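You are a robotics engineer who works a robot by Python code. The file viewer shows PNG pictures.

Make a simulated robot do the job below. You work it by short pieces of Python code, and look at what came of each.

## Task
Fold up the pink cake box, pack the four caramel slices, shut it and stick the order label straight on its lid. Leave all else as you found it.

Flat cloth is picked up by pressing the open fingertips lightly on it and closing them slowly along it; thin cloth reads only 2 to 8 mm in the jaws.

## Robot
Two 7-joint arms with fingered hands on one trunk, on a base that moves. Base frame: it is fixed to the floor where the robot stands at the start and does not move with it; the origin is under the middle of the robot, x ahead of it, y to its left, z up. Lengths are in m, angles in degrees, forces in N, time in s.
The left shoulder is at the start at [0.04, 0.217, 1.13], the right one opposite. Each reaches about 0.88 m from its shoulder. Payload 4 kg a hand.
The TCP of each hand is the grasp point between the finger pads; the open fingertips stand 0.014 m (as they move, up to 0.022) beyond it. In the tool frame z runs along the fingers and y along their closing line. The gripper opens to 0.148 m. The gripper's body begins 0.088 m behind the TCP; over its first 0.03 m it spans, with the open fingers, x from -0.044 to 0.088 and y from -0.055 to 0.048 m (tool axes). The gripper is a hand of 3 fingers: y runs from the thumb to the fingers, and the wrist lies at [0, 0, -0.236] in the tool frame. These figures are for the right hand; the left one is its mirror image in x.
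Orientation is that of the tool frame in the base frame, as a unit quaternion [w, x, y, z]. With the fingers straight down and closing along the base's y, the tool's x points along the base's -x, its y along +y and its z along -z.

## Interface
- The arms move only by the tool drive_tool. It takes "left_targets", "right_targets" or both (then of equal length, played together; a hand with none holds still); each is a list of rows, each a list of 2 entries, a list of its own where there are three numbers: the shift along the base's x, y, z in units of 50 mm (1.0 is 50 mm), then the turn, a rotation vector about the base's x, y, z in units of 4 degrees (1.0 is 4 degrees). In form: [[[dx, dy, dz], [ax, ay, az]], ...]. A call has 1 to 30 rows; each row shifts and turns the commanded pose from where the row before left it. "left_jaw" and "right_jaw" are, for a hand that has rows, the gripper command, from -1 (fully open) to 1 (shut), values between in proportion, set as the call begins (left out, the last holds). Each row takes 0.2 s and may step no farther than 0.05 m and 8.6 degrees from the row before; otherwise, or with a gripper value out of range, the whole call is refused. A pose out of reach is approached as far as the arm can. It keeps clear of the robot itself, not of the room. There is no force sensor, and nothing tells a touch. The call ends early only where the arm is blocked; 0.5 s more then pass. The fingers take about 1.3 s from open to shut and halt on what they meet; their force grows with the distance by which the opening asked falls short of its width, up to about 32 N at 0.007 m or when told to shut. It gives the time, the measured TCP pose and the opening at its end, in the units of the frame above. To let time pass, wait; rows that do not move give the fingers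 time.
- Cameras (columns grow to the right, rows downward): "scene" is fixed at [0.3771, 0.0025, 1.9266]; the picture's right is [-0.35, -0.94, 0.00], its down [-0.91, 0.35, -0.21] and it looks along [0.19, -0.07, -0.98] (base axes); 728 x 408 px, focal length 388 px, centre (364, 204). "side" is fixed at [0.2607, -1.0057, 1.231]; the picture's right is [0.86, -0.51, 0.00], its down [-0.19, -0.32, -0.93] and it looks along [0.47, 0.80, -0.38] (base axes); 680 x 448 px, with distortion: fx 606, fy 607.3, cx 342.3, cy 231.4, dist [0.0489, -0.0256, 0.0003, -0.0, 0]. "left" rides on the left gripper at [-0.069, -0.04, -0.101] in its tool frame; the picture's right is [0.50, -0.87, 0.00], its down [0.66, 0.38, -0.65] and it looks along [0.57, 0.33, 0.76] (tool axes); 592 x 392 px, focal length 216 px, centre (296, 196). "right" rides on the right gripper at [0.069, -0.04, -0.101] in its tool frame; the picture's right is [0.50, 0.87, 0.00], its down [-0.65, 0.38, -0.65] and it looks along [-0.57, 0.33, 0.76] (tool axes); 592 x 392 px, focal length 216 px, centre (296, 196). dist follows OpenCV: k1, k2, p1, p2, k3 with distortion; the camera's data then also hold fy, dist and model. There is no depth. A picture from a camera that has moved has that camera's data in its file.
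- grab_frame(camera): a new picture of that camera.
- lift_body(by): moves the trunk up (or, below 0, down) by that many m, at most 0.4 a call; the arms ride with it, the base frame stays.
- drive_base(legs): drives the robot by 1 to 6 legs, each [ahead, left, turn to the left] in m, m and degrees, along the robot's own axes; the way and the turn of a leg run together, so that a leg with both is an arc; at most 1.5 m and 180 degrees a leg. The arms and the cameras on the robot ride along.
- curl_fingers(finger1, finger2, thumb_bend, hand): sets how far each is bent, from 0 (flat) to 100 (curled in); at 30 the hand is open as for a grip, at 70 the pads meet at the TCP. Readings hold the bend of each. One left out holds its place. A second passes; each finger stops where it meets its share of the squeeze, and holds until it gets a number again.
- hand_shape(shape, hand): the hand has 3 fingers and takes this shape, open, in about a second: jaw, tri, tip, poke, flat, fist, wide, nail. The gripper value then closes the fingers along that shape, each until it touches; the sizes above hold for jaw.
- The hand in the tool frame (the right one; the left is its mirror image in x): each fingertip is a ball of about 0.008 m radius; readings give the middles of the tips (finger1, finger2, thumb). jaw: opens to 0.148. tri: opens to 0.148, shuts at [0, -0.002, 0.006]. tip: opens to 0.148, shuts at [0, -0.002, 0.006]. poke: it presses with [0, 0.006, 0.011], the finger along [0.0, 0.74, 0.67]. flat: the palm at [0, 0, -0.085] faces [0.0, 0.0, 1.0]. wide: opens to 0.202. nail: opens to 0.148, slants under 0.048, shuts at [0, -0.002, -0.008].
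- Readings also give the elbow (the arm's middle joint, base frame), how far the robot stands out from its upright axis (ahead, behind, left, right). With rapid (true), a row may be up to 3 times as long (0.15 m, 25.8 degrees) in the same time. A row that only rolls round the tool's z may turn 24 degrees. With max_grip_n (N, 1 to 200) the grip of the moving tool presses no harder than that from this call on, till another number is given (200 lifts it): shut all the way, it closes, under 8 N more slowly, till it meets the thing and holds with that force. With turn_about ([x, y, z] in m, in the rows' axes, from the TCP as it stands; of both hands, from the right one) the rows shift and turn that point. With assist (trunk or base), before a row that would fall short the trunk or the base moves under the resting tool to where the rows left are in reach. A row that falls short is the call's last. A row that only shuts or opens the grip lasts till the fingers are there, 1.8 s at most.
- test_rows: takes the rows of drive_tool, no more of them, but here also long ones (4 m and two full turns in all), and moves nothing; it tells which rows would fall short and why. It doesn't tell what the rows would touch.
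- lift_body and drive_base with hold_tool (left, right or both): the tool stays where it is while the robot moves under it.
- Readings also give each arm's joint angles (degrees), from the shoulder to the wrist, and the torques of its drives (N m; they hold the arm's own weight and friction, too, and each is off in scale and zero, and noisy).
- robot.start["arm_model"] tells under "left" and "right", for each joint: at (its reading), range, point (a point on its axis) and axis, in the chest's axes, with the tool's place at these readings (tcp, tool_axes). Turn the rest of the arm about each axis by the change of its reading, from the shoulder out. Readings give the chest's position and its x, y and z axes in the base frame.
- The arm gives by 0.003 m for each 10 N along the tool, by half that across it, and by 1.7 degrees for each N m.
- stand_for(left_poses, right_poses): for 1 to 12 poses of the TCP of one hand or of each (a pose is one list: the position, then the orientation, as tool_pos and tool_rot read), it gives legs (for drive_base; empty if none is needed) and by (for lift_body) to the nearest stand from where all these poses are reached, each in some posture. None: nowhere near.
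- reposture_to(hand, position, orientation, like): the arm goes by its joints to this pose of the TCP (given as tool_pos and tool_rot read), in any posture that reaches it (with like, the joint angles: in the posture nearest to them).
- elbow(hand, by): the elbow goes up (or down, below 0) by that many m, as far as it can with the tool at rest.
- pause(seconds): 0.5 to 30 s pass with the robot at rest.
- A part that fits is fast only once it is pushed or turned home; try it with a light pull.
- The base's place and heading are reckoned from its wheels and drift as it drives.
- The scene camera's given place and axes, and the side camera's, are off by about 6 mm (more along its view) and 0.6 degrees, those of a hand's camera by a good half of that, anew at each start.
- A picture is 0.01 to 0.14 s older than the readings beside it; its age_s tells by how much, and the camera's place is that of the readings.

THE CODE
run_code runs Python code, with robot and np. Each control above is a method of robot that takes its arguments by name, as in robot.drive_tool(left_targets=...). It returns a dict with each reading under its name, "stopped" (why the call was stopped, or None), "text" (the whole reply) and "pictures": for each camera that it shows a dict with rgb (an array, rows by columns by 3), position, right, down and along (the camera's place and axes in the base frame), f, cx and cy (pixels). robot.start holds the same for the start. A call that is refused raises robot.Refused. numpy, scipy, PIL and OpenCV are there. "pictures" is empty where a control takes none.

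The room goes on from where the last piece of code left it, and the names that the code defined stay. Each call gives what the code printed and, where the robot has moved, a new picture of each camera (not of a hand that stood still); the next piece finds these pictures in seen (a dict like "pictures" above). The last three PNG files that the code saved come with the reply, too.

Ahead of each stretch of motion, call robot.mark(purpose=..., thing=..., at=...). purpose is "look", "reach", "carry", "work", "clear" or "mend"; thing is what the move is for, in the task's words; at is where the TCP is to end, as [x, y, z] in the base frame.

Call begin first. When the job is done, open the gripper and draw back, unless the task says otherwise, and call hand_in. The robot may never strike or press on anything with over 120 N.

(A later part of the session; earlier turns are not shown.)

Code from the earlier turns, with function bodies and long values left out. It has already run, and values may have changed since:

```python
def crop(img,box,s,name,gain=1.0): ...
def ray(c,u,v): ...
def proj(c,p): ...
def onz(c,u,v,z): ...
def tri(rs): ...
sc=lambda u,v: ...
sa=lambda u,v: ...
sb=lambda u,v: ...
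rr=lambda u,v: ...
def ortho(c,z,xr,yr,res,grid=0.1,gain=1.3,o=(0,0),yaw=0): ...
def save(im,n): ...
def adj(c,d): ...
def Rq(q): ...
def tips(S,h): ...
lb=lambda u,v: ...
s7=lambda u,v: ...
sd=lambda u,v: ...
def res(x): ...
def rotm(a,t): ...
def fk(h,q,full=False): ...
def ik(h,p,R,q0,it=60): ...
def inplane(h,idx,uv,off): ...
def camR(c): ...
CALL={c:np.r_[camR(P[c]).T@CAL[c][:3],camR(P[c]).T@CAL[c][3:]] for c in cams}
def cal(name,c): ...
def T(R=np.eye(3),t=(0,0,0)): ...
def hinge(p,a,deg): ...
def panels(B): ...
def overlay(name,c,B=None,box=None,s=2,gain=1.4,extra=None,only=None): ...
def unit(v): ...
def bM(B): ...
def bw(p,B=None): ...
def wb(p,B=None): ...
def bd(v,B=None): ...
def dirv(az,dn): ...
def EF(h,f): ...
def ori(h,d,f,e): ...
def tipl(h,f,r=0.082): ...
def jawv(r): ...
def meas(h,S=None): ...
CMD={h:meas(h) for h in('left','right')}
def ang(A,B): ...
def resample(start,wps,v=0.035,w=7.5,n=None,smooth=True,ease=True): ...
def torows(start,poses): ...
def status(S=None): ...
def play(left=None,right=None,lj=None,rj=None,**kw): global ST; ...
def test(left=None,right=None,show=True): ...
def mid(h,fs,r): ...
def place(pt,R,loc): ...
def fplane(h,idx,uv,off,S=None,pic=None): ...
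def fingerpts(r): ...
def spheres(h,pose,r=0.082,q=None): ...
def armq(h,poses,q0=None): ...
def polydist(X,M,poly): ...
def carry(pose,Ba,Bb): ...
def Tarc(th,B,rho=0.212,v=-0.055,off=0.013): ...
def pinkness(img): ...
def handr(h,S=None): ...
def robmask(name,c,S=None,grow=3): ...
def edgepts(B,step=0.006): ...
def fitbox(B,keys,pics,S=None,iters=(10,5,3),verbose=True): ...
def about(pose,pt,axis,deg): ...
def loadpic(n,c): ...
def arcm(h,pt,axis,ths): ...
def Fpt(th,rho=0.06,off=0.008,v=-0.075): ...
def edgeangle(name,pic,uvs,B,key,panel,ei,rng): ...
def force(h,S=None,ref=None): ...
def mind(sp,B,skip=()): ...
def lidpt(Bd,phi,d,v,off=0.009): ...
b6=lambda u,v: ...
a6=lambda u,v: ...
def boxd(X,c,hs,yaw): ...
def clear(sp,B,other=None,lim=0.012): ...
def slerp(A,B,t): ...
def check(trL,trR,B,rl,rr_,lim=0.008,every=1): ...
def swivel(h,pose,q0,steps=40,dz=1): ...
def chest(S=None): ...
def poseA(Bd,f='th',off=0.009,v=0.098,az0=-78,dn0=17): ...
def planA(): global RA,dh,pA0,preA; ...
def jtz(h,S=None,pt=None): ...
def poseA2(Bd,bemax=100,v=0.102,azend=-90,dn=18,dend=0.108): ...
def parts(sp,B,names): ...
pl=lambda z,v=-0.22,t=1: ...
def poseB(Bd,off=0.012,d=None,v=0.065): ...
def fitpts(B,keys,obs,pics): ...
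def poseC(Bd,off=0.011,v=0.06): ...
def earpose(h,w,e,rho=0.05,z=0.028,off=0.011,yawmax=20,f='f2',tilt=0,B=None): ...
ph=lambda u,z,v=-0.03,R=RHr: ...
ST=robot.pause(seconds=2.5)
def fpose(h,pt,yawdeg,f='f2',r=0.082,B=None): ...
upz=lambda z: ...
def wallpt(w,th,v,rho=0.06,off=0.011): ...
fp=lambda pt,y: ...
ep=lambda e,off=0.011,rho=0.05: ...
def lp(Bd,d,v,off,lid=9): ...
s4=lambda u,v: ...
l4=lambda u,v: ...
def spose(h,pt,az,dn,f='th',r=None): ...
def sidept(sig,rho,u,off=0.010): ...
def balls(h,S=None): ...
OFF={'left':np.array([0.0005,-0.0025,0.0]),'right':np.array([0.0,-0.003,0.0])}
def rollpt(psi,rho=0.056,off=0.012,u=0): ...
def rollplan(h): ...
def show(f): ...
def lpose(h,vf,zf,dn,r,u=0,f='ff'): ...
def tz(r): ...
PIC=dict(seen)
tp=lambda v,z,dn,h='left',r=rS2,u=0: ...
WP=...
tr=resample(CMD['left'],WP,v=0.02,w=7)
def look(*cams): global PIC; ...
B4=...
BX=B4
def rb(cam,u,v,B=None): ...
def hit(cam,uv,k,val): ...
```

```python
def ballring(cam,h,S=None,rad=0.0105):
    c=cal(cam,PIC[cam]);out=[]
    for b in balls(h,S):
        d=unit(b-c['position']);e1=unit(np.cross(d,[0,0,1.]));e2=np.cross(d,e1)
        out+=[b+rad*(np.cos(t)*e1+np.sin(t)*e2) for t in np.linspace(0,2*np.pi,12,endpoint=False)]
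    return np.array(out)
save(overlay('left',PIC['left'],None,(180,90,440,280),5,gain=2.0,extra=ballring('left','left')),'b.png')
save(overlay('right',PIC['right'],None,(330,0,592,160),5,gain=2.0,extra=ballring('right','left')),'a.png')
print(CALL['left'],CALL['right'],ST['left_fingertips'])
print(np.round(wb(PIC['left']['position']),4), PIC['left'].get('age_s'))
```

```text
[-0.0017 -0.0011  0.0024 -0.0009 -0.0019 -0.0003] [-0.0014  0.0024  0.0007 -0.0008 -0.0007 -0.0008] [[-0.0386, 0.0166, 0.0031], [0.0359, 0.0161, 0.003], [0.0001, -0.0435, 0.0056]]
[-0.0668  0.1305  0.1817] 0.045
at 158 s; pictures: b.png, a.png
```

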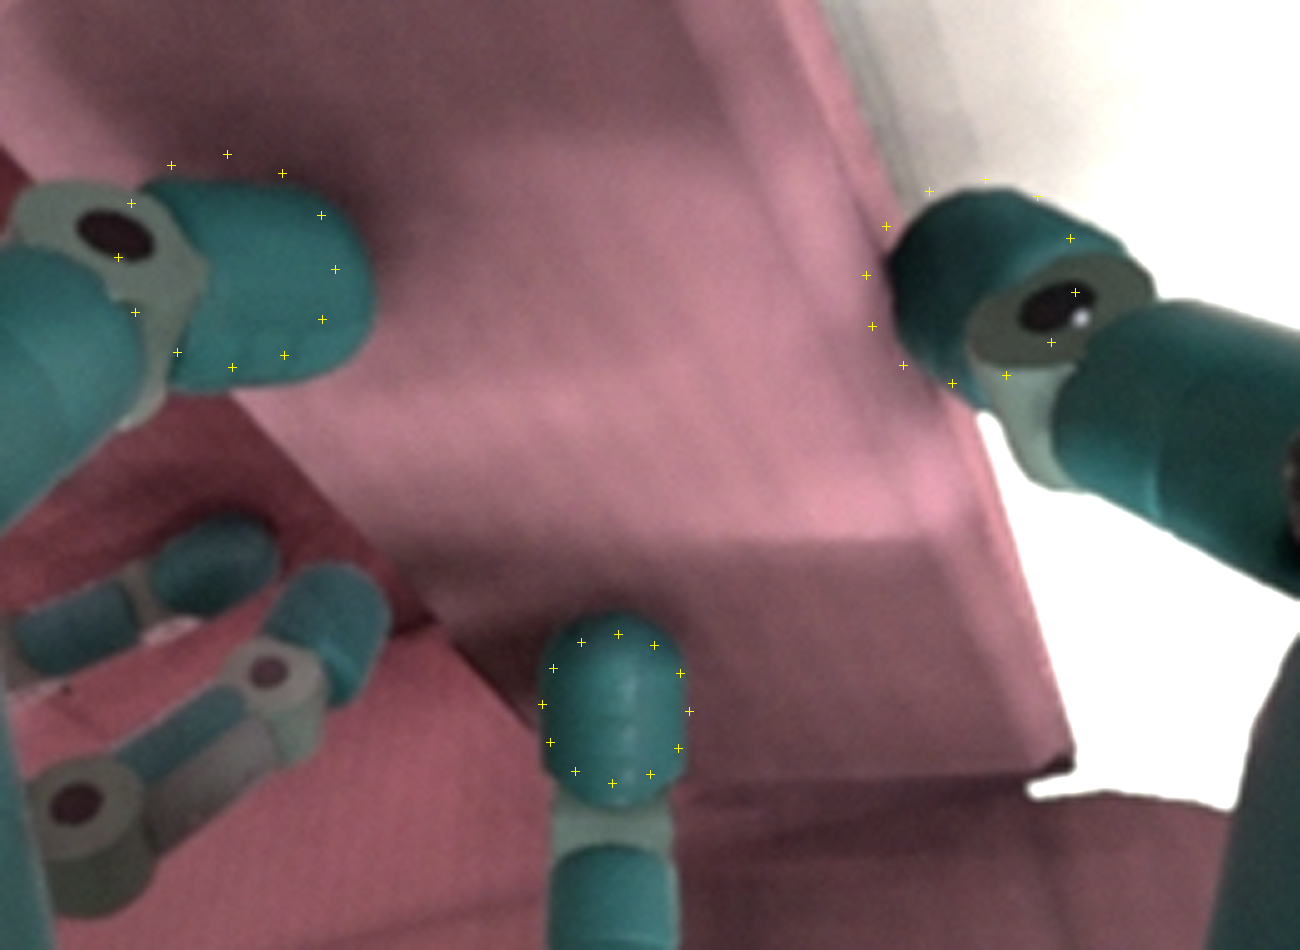

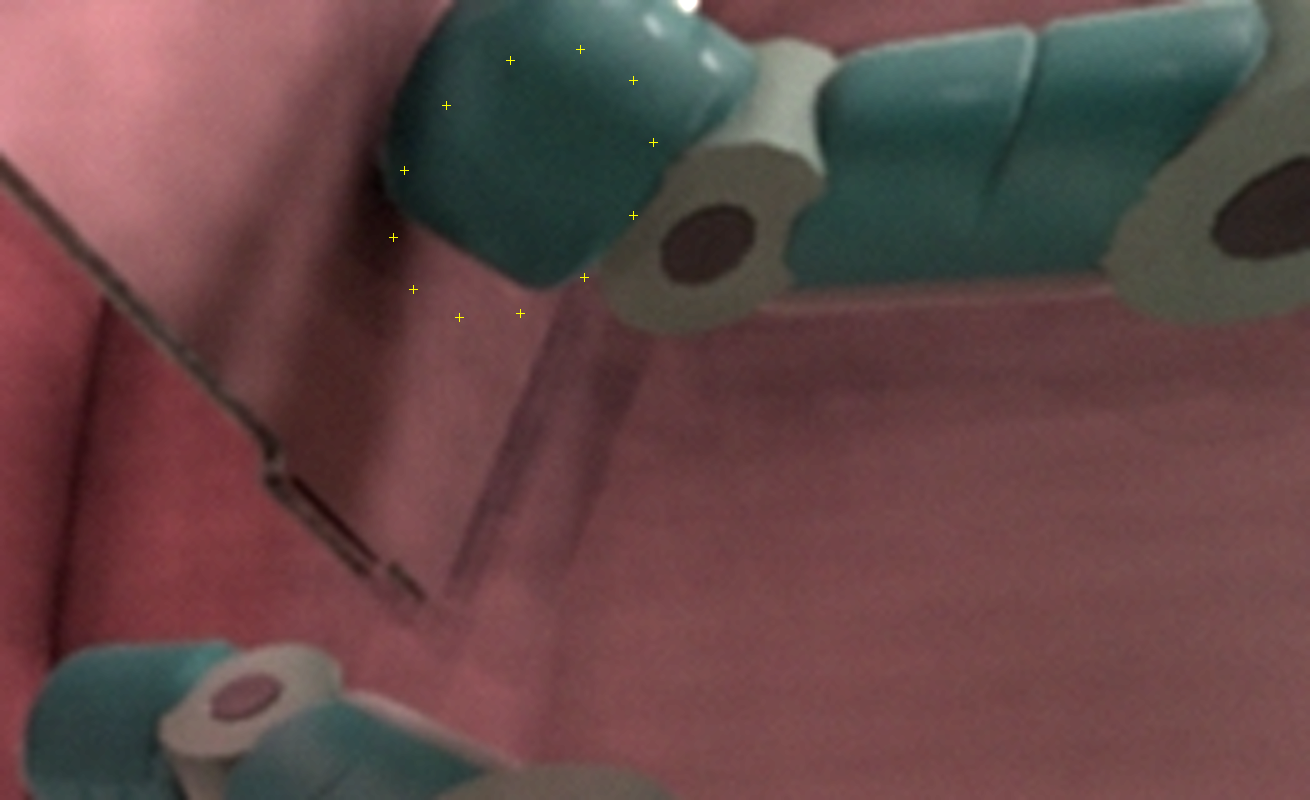

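```python
OFF['left']=np.zeros(3)
WP=[tp(0.134,0.066,88),tp(0.151,0.067,87),tp(0.153,0.062,65),tp(0.151,0.060,45),tp(0.140,0.060,45)]
tr=resample(CMD['left'],WP,v=0.012,w=7.5)
for p,R in tr: print(np.round(wb(p+R@[0,-0.045,0.007])[1:],3),np.round(wb(p+R@[0,0.0225,0.007])[1:],3),end=' | ')
robot.mark(purpose='mend',thing='left ears and side wall of the pink cake box',at=tr[-1][0].tolist())
play(left=tr);status()
look()
save(overlay('right',PIC['right'],None,(200,0,560,200),3,gain=2.4),'a.png')
save(overlay('left',PIC['left'],dict(BX,oL=88,iL=65,F=82,B=82),(120,0,460,300),3,gain=1.9,only=['oL','iL','B','F','eFL']),'b.png')
print(np.round(wb(balls('left')),4))
```

```text
[0.134 0.06 ] [0.067 0.063] | [0.141 0.065] [0.074 0.068] | [0.149 0.067] [0.082 0.072] | [0.152 0.065] [0.086 0.078] | [0.153 0.063] [0.089 0.085] | [0.153 0.062] [0.092 0.091] | [0.153 0.061] [0.096 0.098] | [0.15 0.06] [0.099 0.104] | [0.145 0.06 ] [0.097 0.107] | [0.14 0.06] [0.092 0.108] | t 160.6 stopped: None
left pos [ 0.5303 -0.3085  0.9174] err mm [0.8 1.  0.6] deg 0.5 open 0.0674 bend [52.0, 51.0, 52.0] 
   q [90.5, 30.6, -113.6, 120.8, 51.9, -39.8, 62.2] tq [15.82, -1.14, 6.72, 0.41, -0.41, 0.01, -0.04] 
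   tips(box) [[-0.0352, 0.0943, 0.1087], [0.0378, 0.0944, 0.1073], [0.0011, 0.1393, 0.0639]]
right pos [ 0.5879 -0.4206  0.8485] err mm [ 1.6  1.9 10.8] deg 0.0 open 0.0495 bend [57.0, 56.0, 57.0] 
   q [79.7, 47.0, -112.7, 88.0, -40.1, 34.6, 145.2] tq [6.69, 1.48, -1.55, 0.33, -1.52, 0.0, -0.22] 
   tips(box) [[0.0309, 0.0077, 0.0501], [0.0336, -0.0321, 0.011], [-0.0108, 0.0007, 0.0114]]
[[-0.0378  0.0925  0.109 ]
 [ 0.0404  0.0927  0.1077]
 [ 0.0011  0.1407  0.061 ]]
at 161 s; pictures: scene, left, side, a.png, b.png
```

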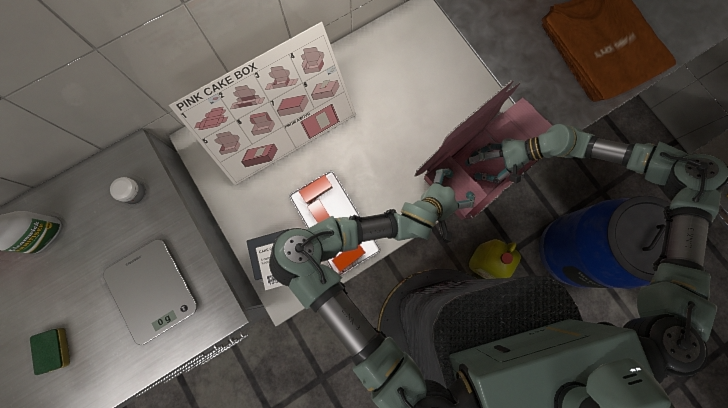

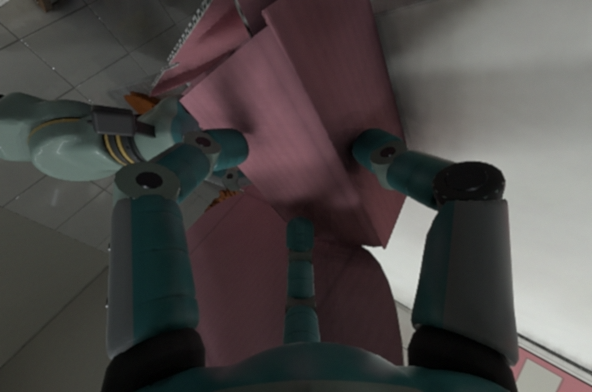

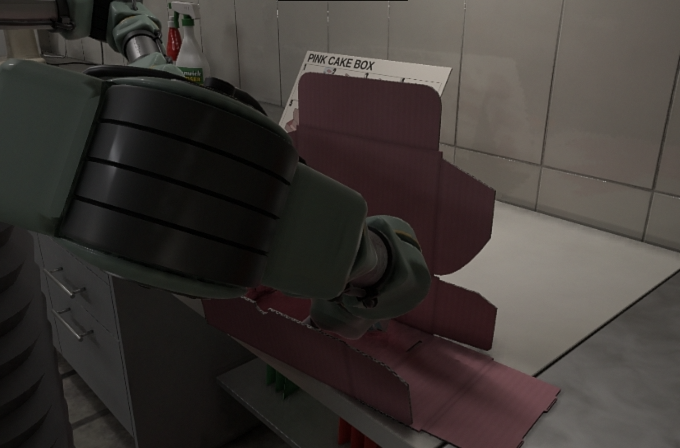

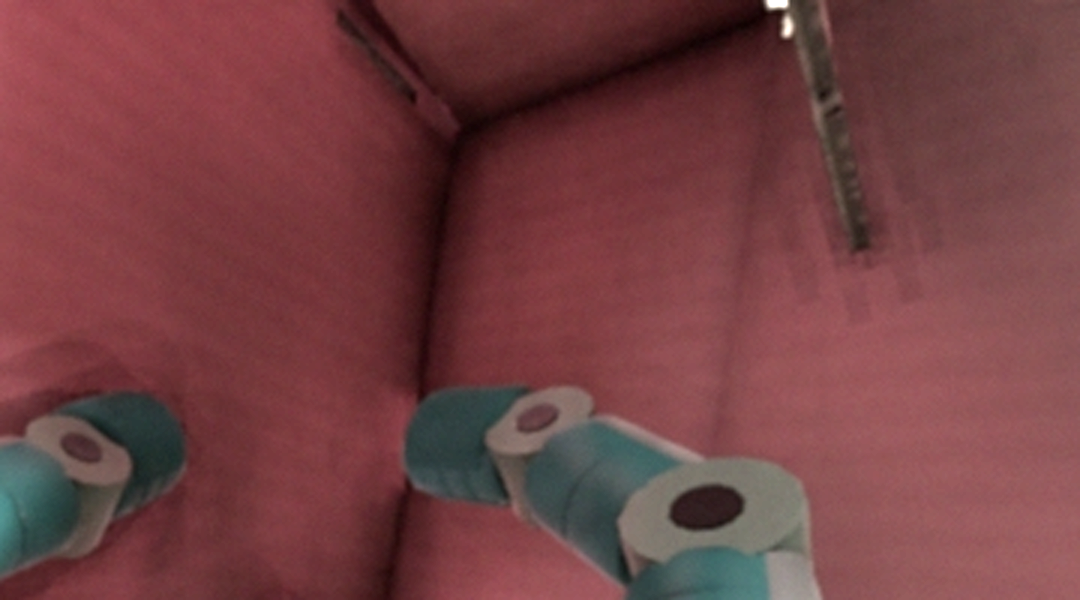

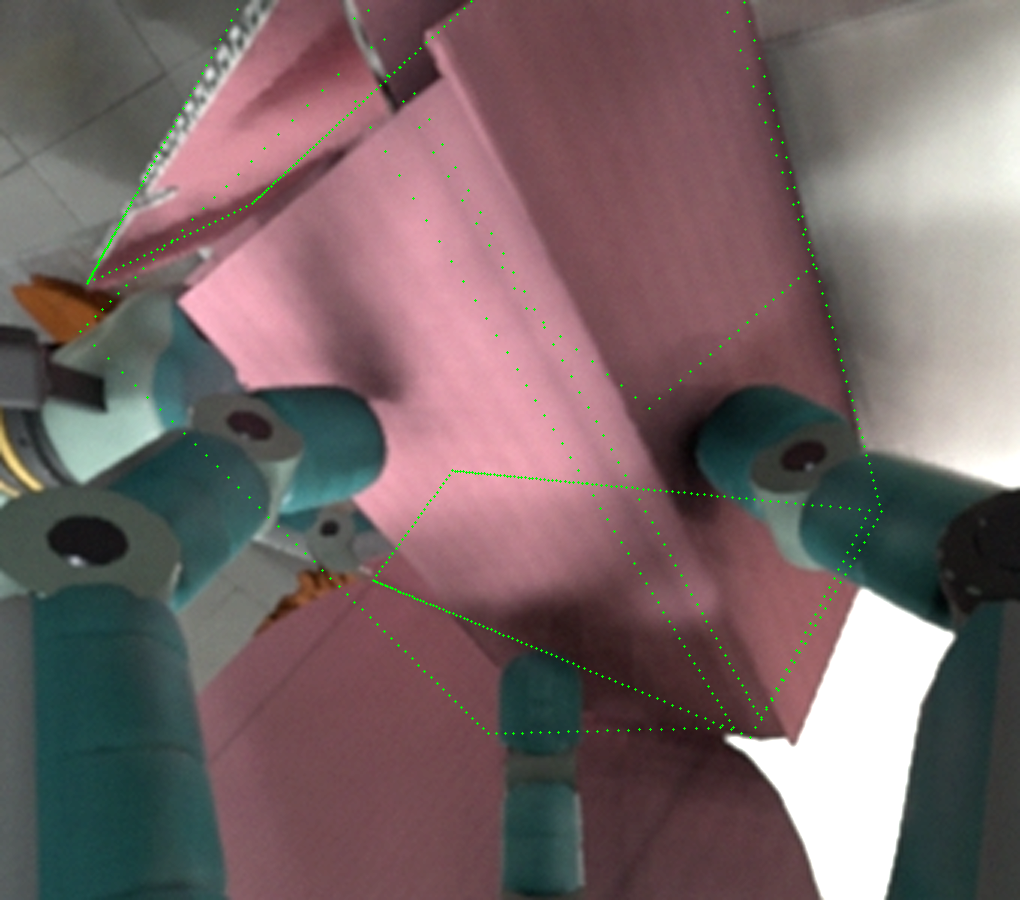

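```python
B5=fitpts(dict(BX,oL=83,iL=80,F=82,B=82),['oL','iL'],[('left','oL',2,(120+795/3,744/3)),('left','oL',3,(120+430/3,35/3)),('left','iL',3,(120+180/3,299/3))],PIC)
B6=fitpts(B5,['oL','iL','x','y','yaw'],[('left','oL',2,(120+795/3,744/3)),('left','oL',3,(120+430/3,35/3)),('left','iL',3,(120+180/3,299/3)),('left','oL',(0,1),(120+748/3,5/3)),('left','oL',(0,1),(120+852/3,400/3)),('left','oL',(1,2),(120+855/3,590/3)),('left','oL',(0,3),(120+470/3,3/3))],PIC)
print(np.round(wb(panels(B6)['iL'][0],B6),4),np.round(wb(balls('left'),B6),4))
save(overlay('left',PIC['left'],B6,(150,0,330,120),7,gain=2.1,only=['oL','iL','F','eFL']),'b.png')
save(overlay('left',PIC['left'],None,(150,0,330,120),7,gain=2.1),'a.png')
save(overlay('scene',PIC['scene'],B6,(420,140,505,230),11,gain=1.8,only=['oL','iL','F','B']),'c.png')
```

```text
{'oL': 84.0, 'iL': 84.2} res [ -4.7  -6.  -13.  -16.4  -6.4  -8.9]
{'oL': 82.7, 'iL': 84.4, 'x': 0.575, 'y': -0.413, 'yaw': 20.9} res [-0.4 -1.4 -0.  -0.6  0.   0.   0.3 -0.1 -0.9 -0.7]
[[-0.076   0.1292  0.0821]
 [ 0.076   0.1292  0.0821]
 [ 0.073   0.0537  0.0994]
 [-0.073   0.0537  0.0994]] [[-0.0434  0.0923  0.109 ]
 [ 0.0347  0.0925  0.1077]
 [-0.0045  0.1405  0.061 ]]
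at 161 s; pictures: b.png, a.png, c.png
```

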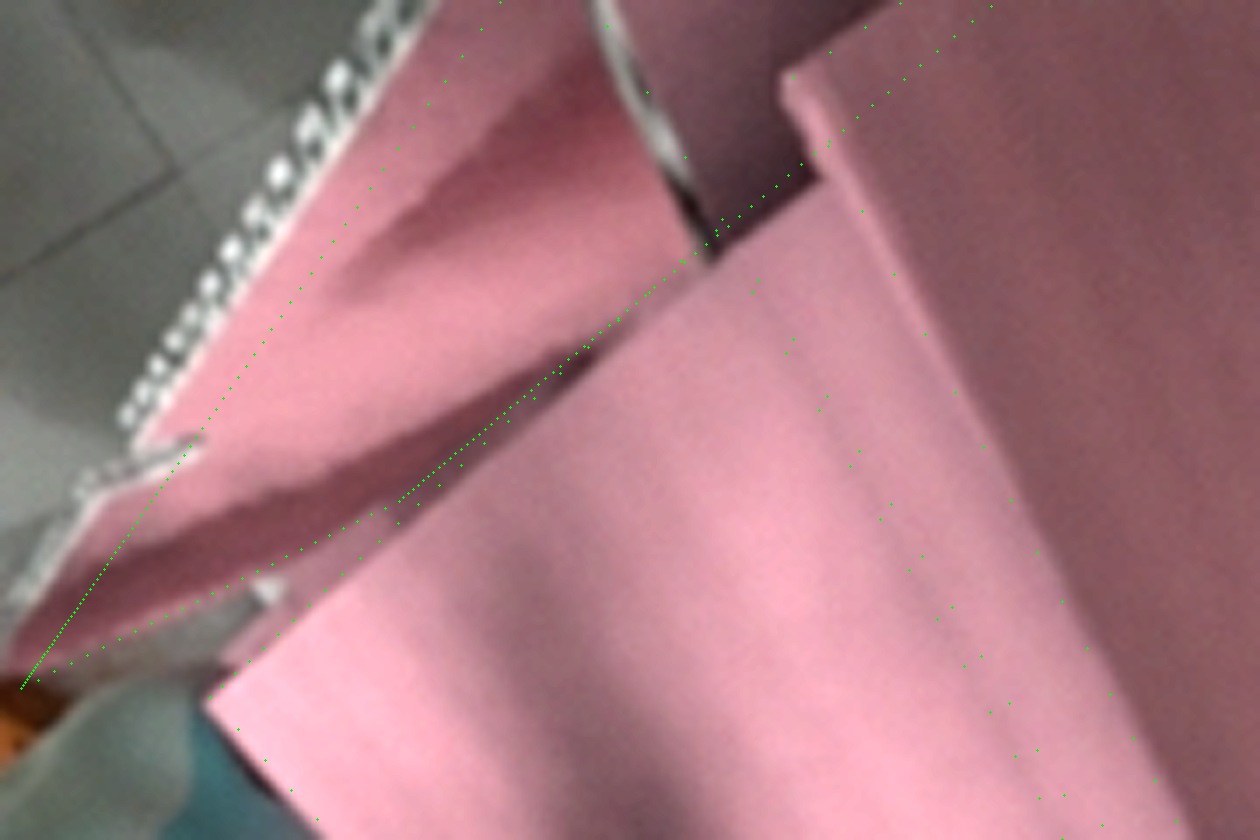

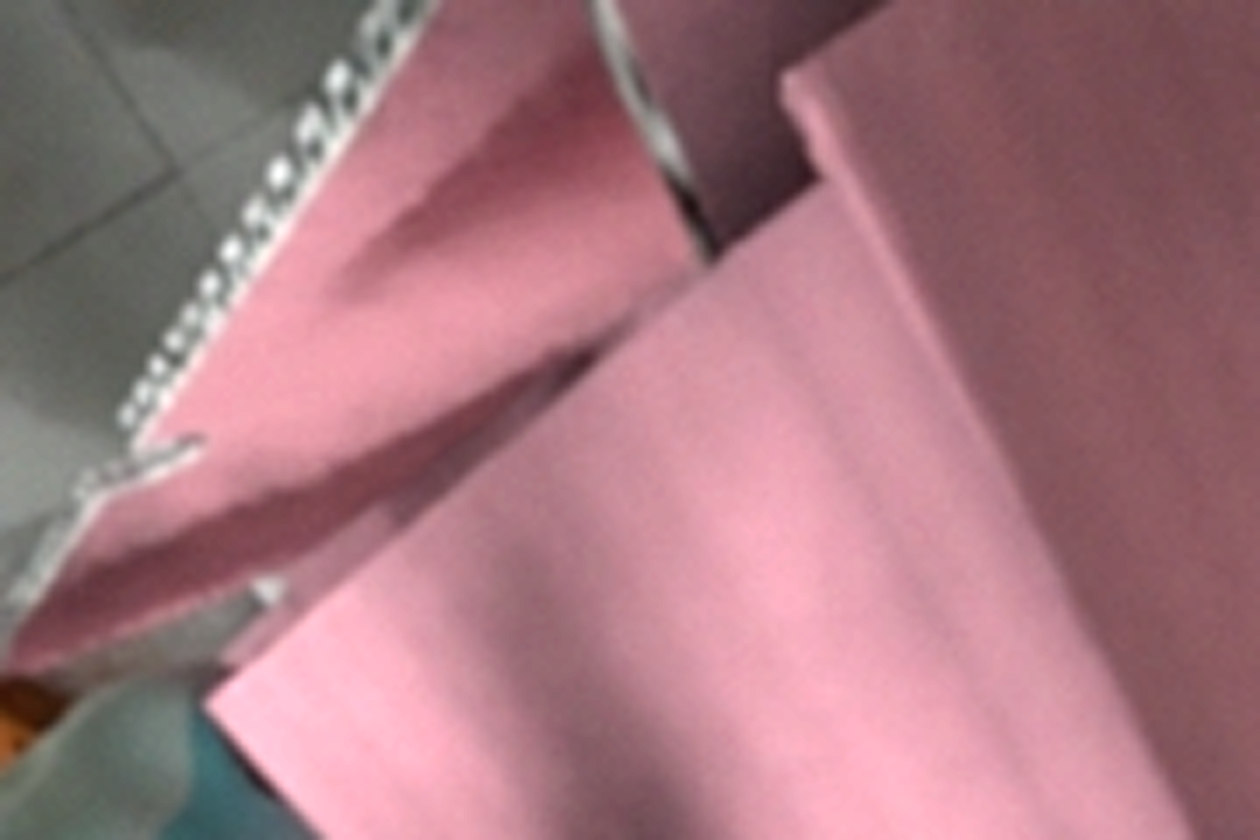

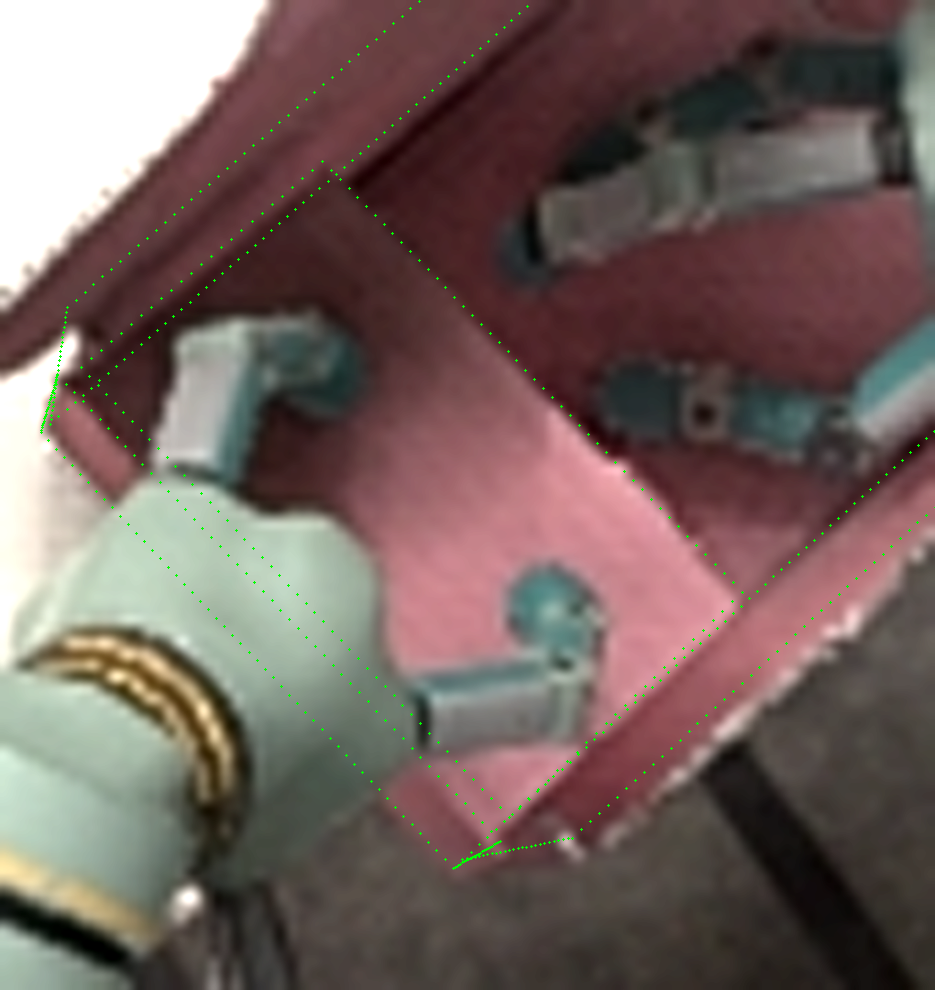

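```python
B7=fitbox(dict(BX,oL=83,iL=84,F=82,eFR=0,eBR=-2),['x','y','yaw','F','B','lid','eBR'],{'side':PIC['side'],'scene':PIC['scene']},ST)
B8=fitbox(dict(B7,eBR=0),['F','B','lid'],{'side':PIC['side'],'scene':PIC['scene']},ST)
save(overlay('side',PIC['side'],B7,(380,140,600,448),4,gain=1.8),'a.png')
save(overlay('right',PIC['right'],None,(290,0,380,60),14,gain=2.8),'b.png')
for uv in ((200+458/3,130/3),(200+372/3,3/3),(200+415/3,100/3),(200+338/3,15/3),(200+770/3,20/3),(200+862/3,250/3),(200+815/3,3/3)):
    print(uv,[hit('right',uv,2,z) for z in (0.0,0.008,0.016)],hit('right',uv,1,0.119))
save(overlay('left',PIC['left'],None,(330,200,440,280),10,gain=2.3),'c.png')
```

```text
{'x': (0.5706, 0.0003), 'y': (-0.4151, 0.0003), 'yaw': (20.7, 0.1), 'F': (81.2, 0.6), 'B': (80.2, 1.1), 'lid': (11.2, 1.5), 'eBR': (-3.6, 1.4)} [196, 213] med 0.52
{'F': (81.1, 0.5), 'B': (75.7, 0.7), 'lid': (17.3, 0.9)} [196, 210] med 0.52
(352.66666666666663, 43.333333333333336) [[0.0874, 0.1251, 0.0], [0.0768, 0.1158, 0.008], [0.0662, 0.1066, 0.016]] [0.0804, 0.119, 0.0053]
(324.0, 1.0) [[0.0445, 0.1331, 0.0], [0.0367, 0.1233, 0.008], [0.029, 0.1135, 0.016]] [0.0333, 0.119, 0.0115]
(338.33333333333337, 33.333333333333336) [[0.0661, 0.1213, 0.0], [0.0569, 0.1123, 0.008], [0.0477, 0.1033, 0.016]] [0.0637, 0.119, 0.0021]
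(312.6666666666667, 5.0) [[0.0336, 0.1225, 0.0], [0.0265, 0.1134, 0.008], [0.0195, 0.1044, 0.016]] [0.0308, 0.119, 0.0031]
(456.6666666666667, 6.666666666666667) [[0.3797, 0.3573, 0.0], [0.3498, 0.3327, 0.008], [0.3198, 0.308, 0.016]] [0.0898, 0.119, 0.0774]
(487.3333333333333, 83.33333333333333) [[0.8182, 0.4117, 0.0], [0.7592, 0.3835, 0.008], [0.7003, 0.3553, 0.016]] [0.2067, 0.119, 0.083]
(471.6666666666667, 1.0) [[0.4784, 0.4365, 0.0], [0.442, 0.4067, 0.008], [0.4055, 0.3768, 0.016]] [0.0905, 0.119, 0.0851]
at 161 s; pictures: a.png, b.png, c.png
```

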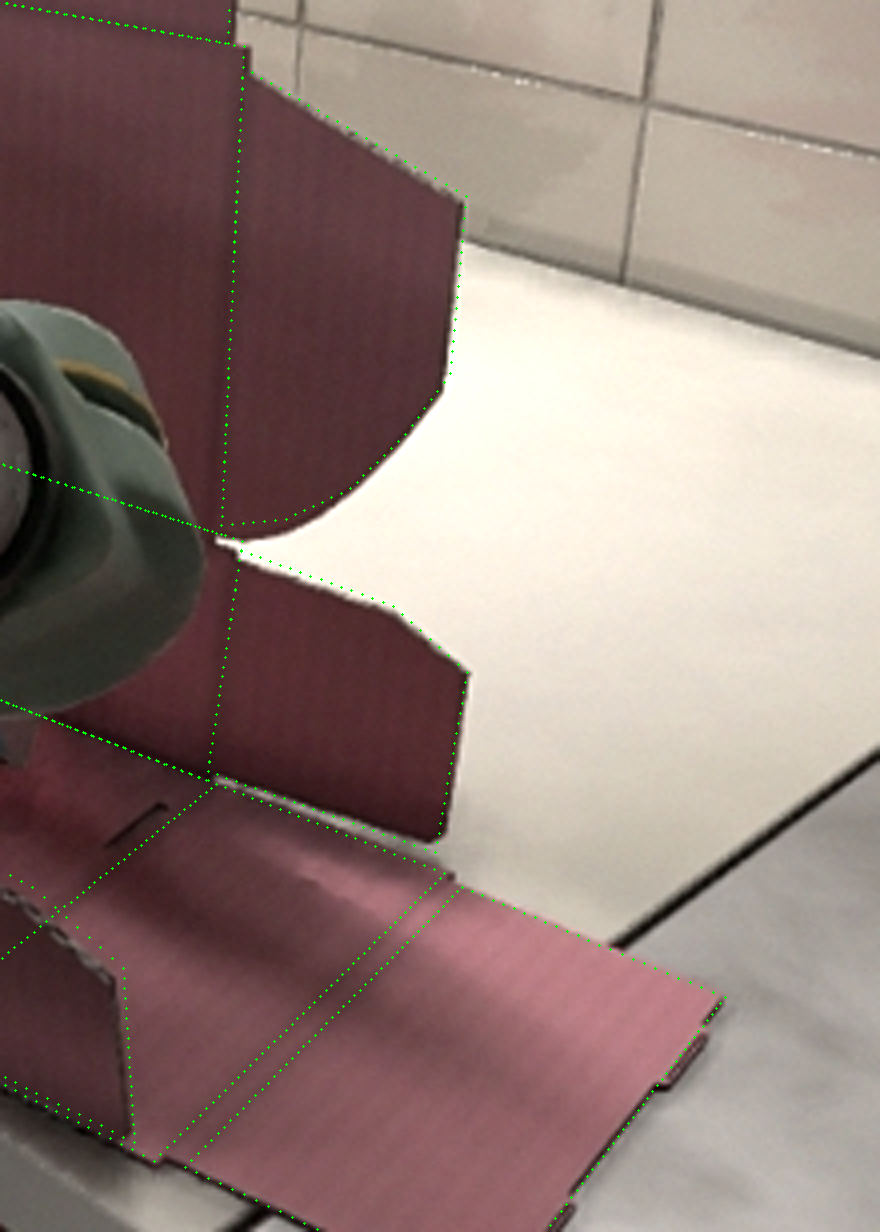

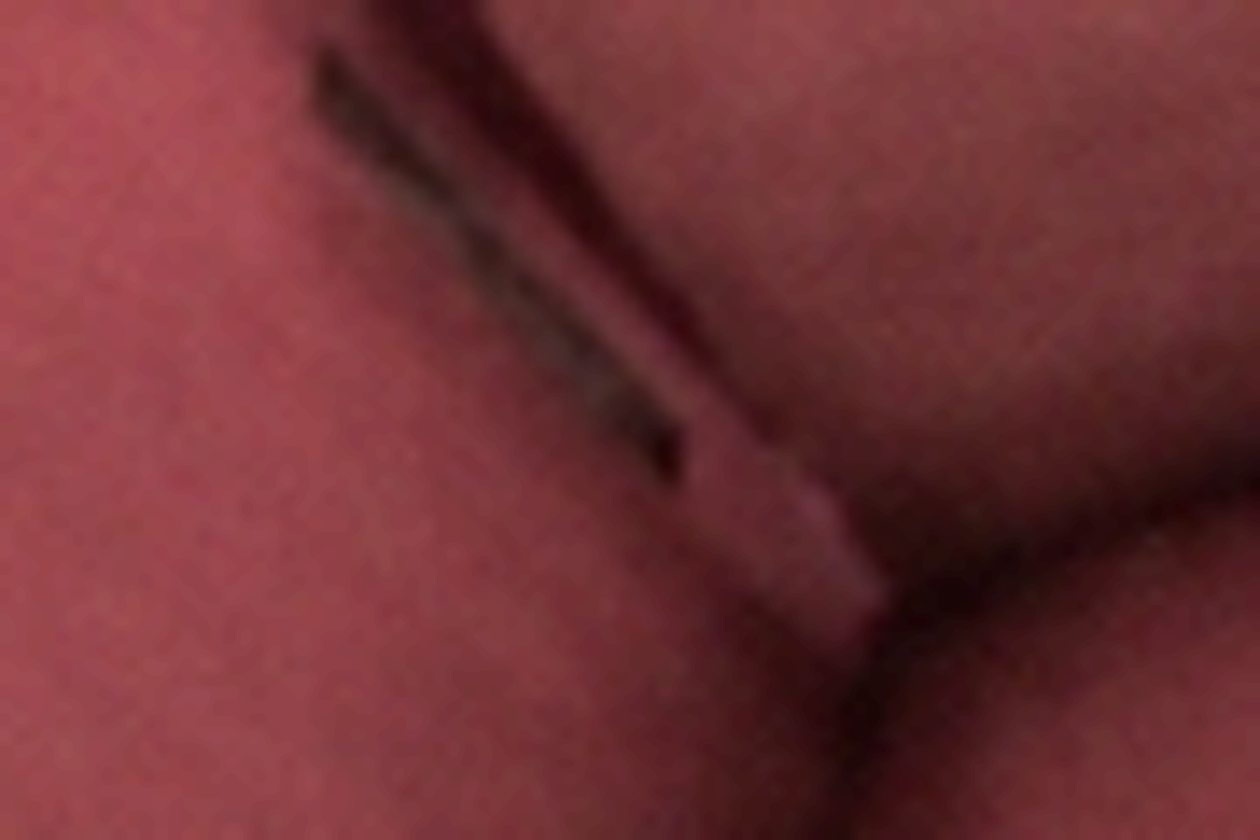

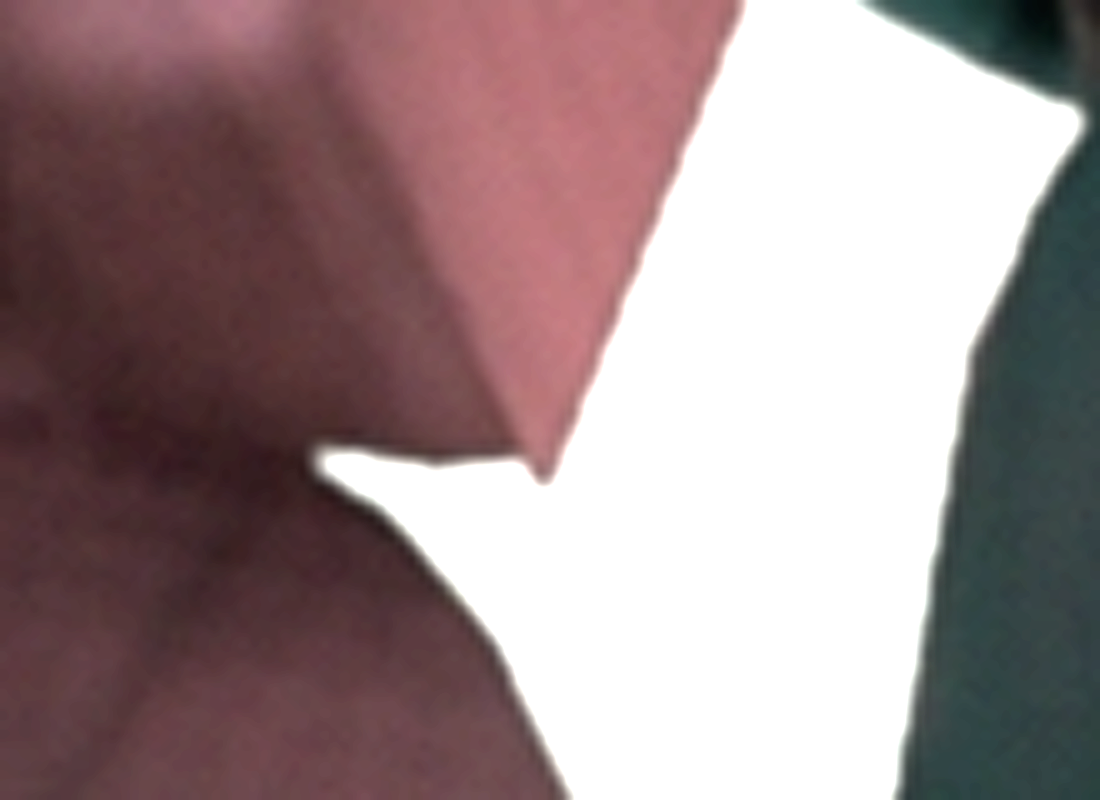

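```python
BX=dict(B7,B=82.5,lid=9,eFL=89,eBL=89,x=B7['x']+0.002,y=B7['y']+0.0007)
tr=resample(CMD['left'],[tp(0.1315,0.059,53)],n=3,smooth=False,ease=False)
robot.mark(purpose='work',thing='left side wall of the pink cake box',at=tr[-1][0].tolist())
play(left=tr);status()
look()
save(overlay('right',PIC['right'],None,(200,0,560,200),3,gain=2.4),'a.png')
save(overlay('left',PIC['left'],dict(BX,oL=90,iL=84,x=BX['x']+0.003,y=BX['y']+0.0012),(150,0,330,120),7,gain=2.1,only=['oL','eFL']),'b.png')
print(np.round(wb(balls('left')),4))
```

```text
t 161.8 stopped: None
left pos [ 0.5356 -0.3192  0.9146] err mm [-1.9  1.8  2.9] deg 0.3 open 0.0684 bend [52.0, 51.0, 51.0] 
   q [97.5, 23.1, -118.9, 115.6, 64.7, -39.0, 58.8] tq [17.18, -0.54, 5.98, -0.7, -0.33, 0.0, -0.06] 
   tips(box) [[-0.0373, 0.0812, 0.1034], [0.0357, 0.0818, 0.1018], [-0.0005, 0.1328, 0.0657]]
right pos [ 0.5875 -0.4205  0.8482] err mm [ 1.2  2.  10.5] deg 0.3 open 0.05 bend [57.0, 56.0, 57.0] 
   q [79.6, 46.9, -112.6, 87.9, -40.1, 34.8, 145.0] tq [6.98, 1.87, -1.39, 0.54, -1.62, -0.35, -0.14] 
   tips(box) [[0.0277, 0.0083, 0.0499], [0.032, -0.0313, 0.0108], [-0.0137, 0.0006, 0.0131]]
[[-0.0399  0.0794  0.1035]
 [ 0.0383  0.0801  0.1019]
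 [-0.0005  0.1346  0.0631]]
at 162 s; pictures: scene, left, side, a.png, b.png
```

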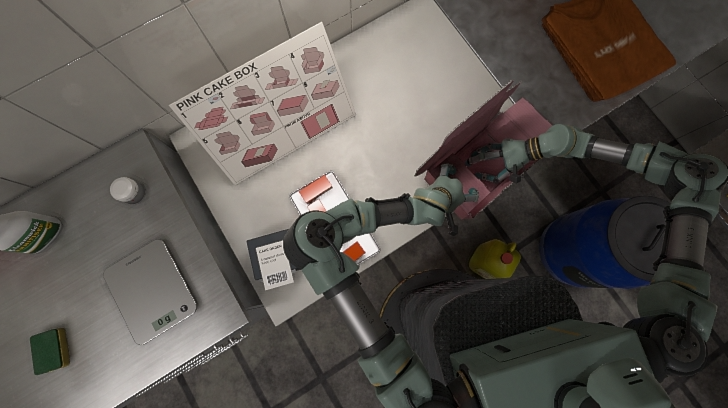

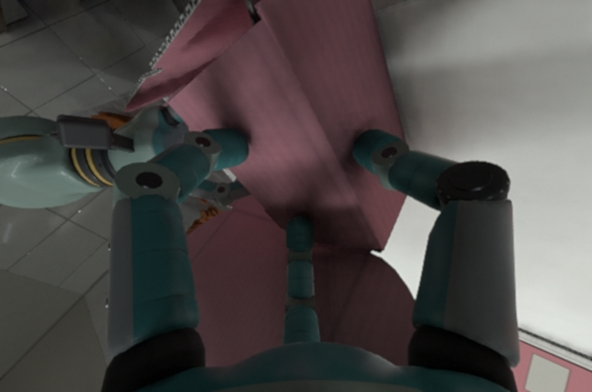

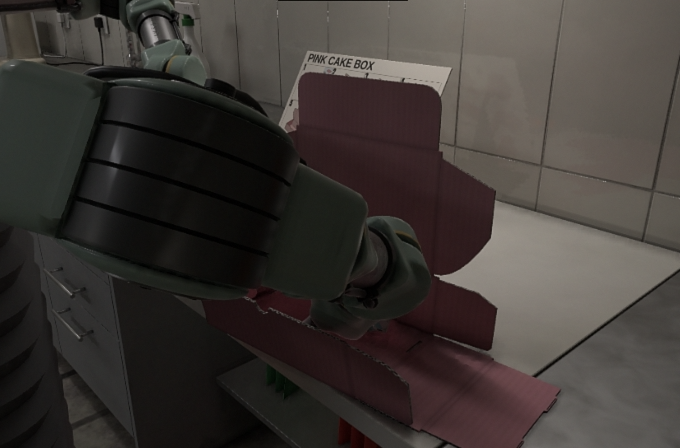

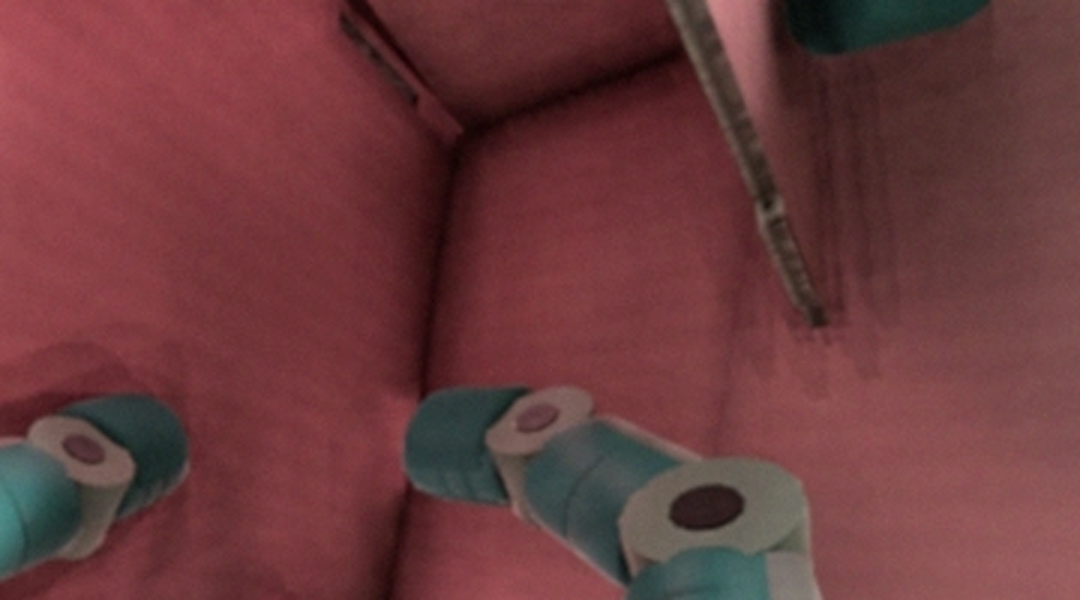

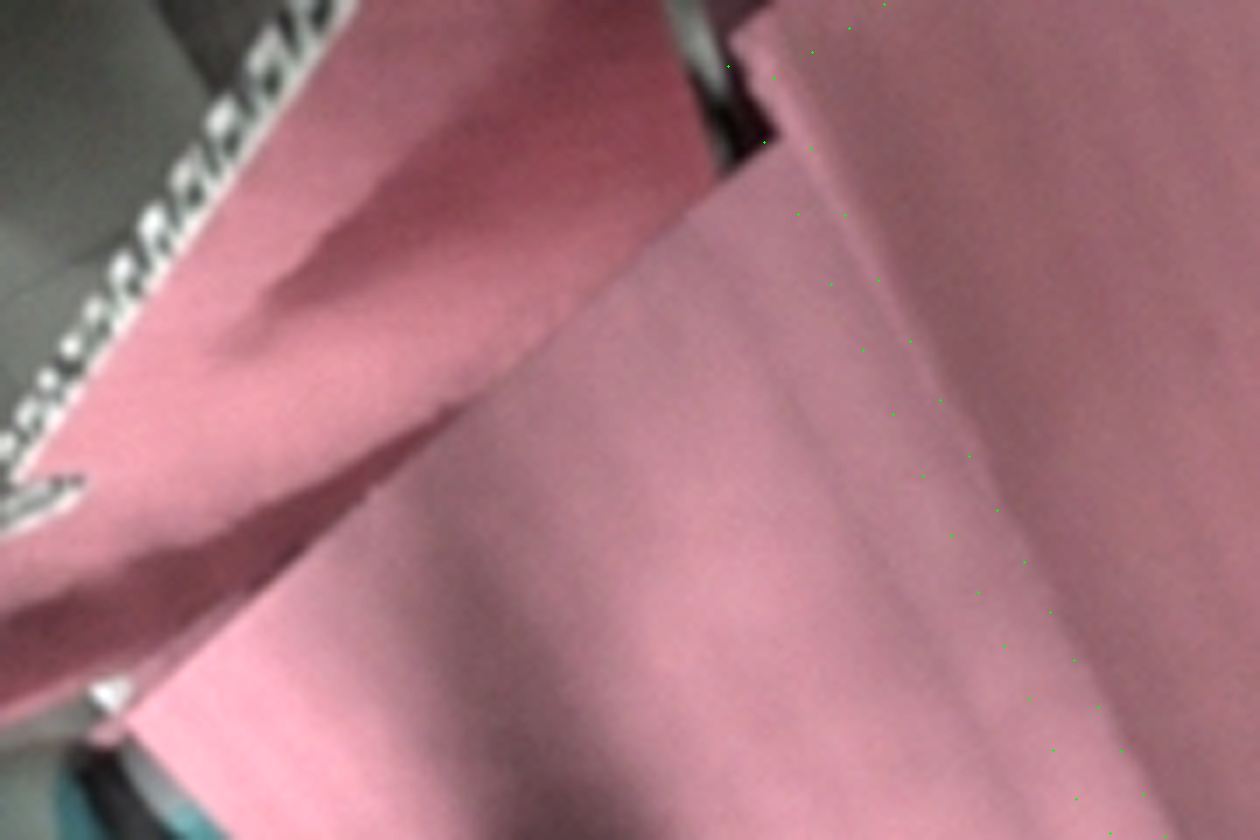

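```python
tr=resample(CMD['left'],[tp(0.1305,0.058,68),tp(0.1305,0.058,86)],n=6)
robot.mark(purpose='work',thing='left inner side panel of the pink cake box',at=tr[-1][0].tolist())
play(left=tr);status()
look()
save(overlay('right',PIC['right'],None,(200,0,560,200),3,gain=2.4),'a.png')
print(np.round(wb(balls('left')),4))
```

```text
t 163.5 stopped: None
left pos [ 0.544  -0.3324  0.9059] err mm [ 1.7  1.4 17.8] deg 1.6 open 0.0696 bend [53.0, 53.0, 51.0] 
   q [106.6, 0.1, -125.1, 90.3, 123.8, -59.8, 31.9] tq [4.14, -2.83, -3.7, 1.09, -0.06, -0.52, 0.05] 
   tips(box) [[-0.0344, 0.0667, 0.0836], [0.0362, 0.0671, 0.0844], [0.0018, 0.1299, 0.0758]]
right pos [ 0.5877 -0.4201  0.8476] err mm [1.4 2.4 9.9] deg 0.2 open 0.0506 bend [57.0, 56.0, 56.0] 
   q [79.3, 46.7, -112.4, 87.4, -40.1, 34.8, 144.7] tq [7.43, 1.52, -1.85, 1.35, -1.31, 0.57, -0.09] 
   tips(box) [[0.028, 0.0087, 0.0492], [0.0323, -0.0312, 0.0104], [-0.0133, 0.0008, 0.0123]]
[[-0.0371  0.0652  0.0827]
 [ 0.0388  0.0656  0.0836]
 [ 0.0018  0.1328  0.0745]]
at 163 s; pictures: scene, left, side, a.png
```

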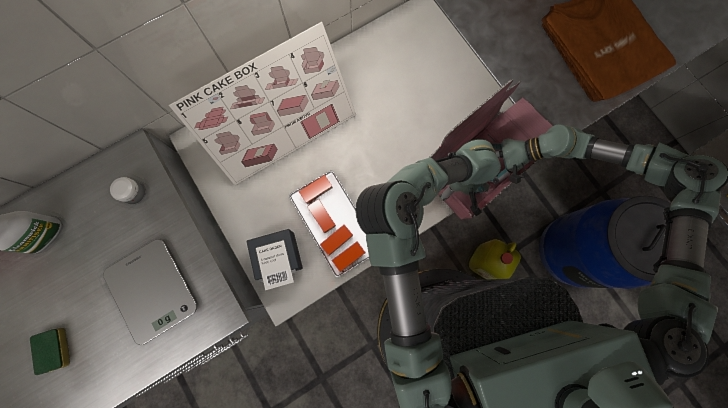

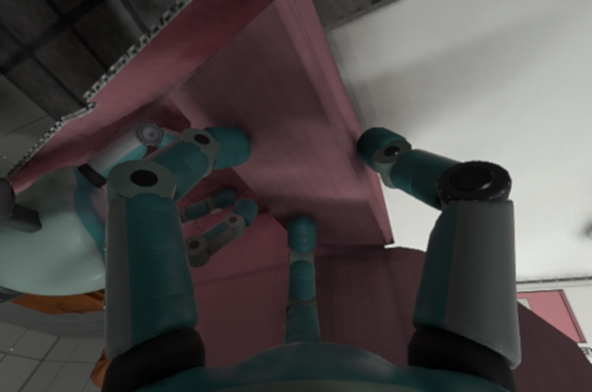

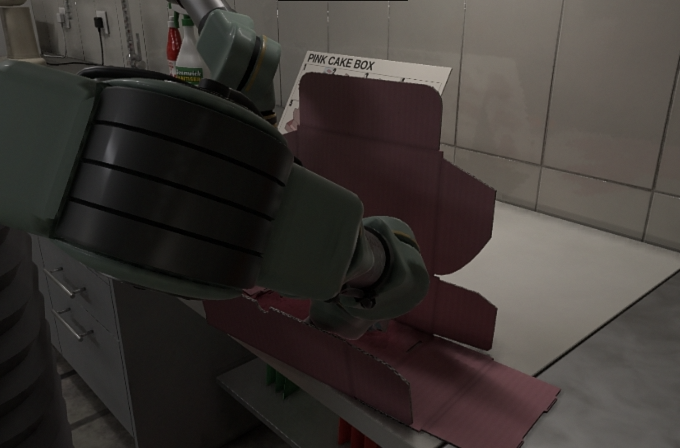

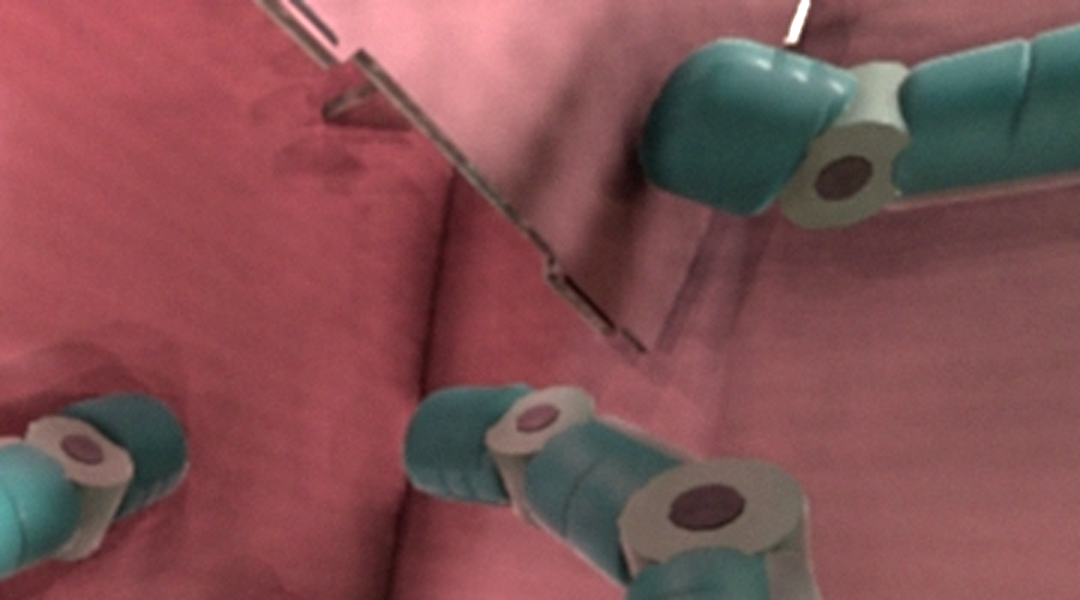

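```python
print([hit('right',(200+325/3,120/3),2,z) for z in (0.0,0.006,0.012,0.02)])
print([hit('right',(200+412/3,128/3),2,z) for z in (0.0,0.006,0.012,0.02)])
print(rb('left',0,0)[0])
save(overlay('left',PIC['left'],None,(230,0,340,70),10,gain=2.6),'c.png')
save(overlay('left',PIC['left'],dict(B6,oL=90,iL=102,F=88),(120,0,460,300),3,gain=2.2,only=['oL','F']),'b.png')
save(overlay('scene',PIC['scene'],dict(BX,oL=90),(425,160,505,230),13,gain=1.8,only=['oL']),'a.png')
for n,uv in (('outer top back corner',(395,241)),('outer edge',(309,0)),('outer edge',(353,121))):
    print(n,[hit('left',uv,2,z) for z in (0.076,0.082)])
```

```text
[[0.0288, 0.0966, 0.0], [0.0235, 0.0911, 0.006], [0.0182, 0.0855, 0.012], [0.0111, 0.0781, 0.02]]
[[0.0612, 0.1133, 0.0], [0.0542, 0.1069, 0.006], [0.0473, 0.1005, 0.012], [0.0381, 0.092, 0.02]]
[-0.0693  0.1326  0.1794]
outer top back corner [[0.0878, 0.1205, 0.076], [0.0787, 0.1212, 0.082]]
outer edge [[-0.0688, 0.1275, 0.076], [-0.0688, 0.1278, 0.082]]
outer edge [[-0.0194, 0.1256, 0.076], [-0.0222, 0.1261, 0.082]]
at 163 s; pictures: c.png, b.png, a.png
```

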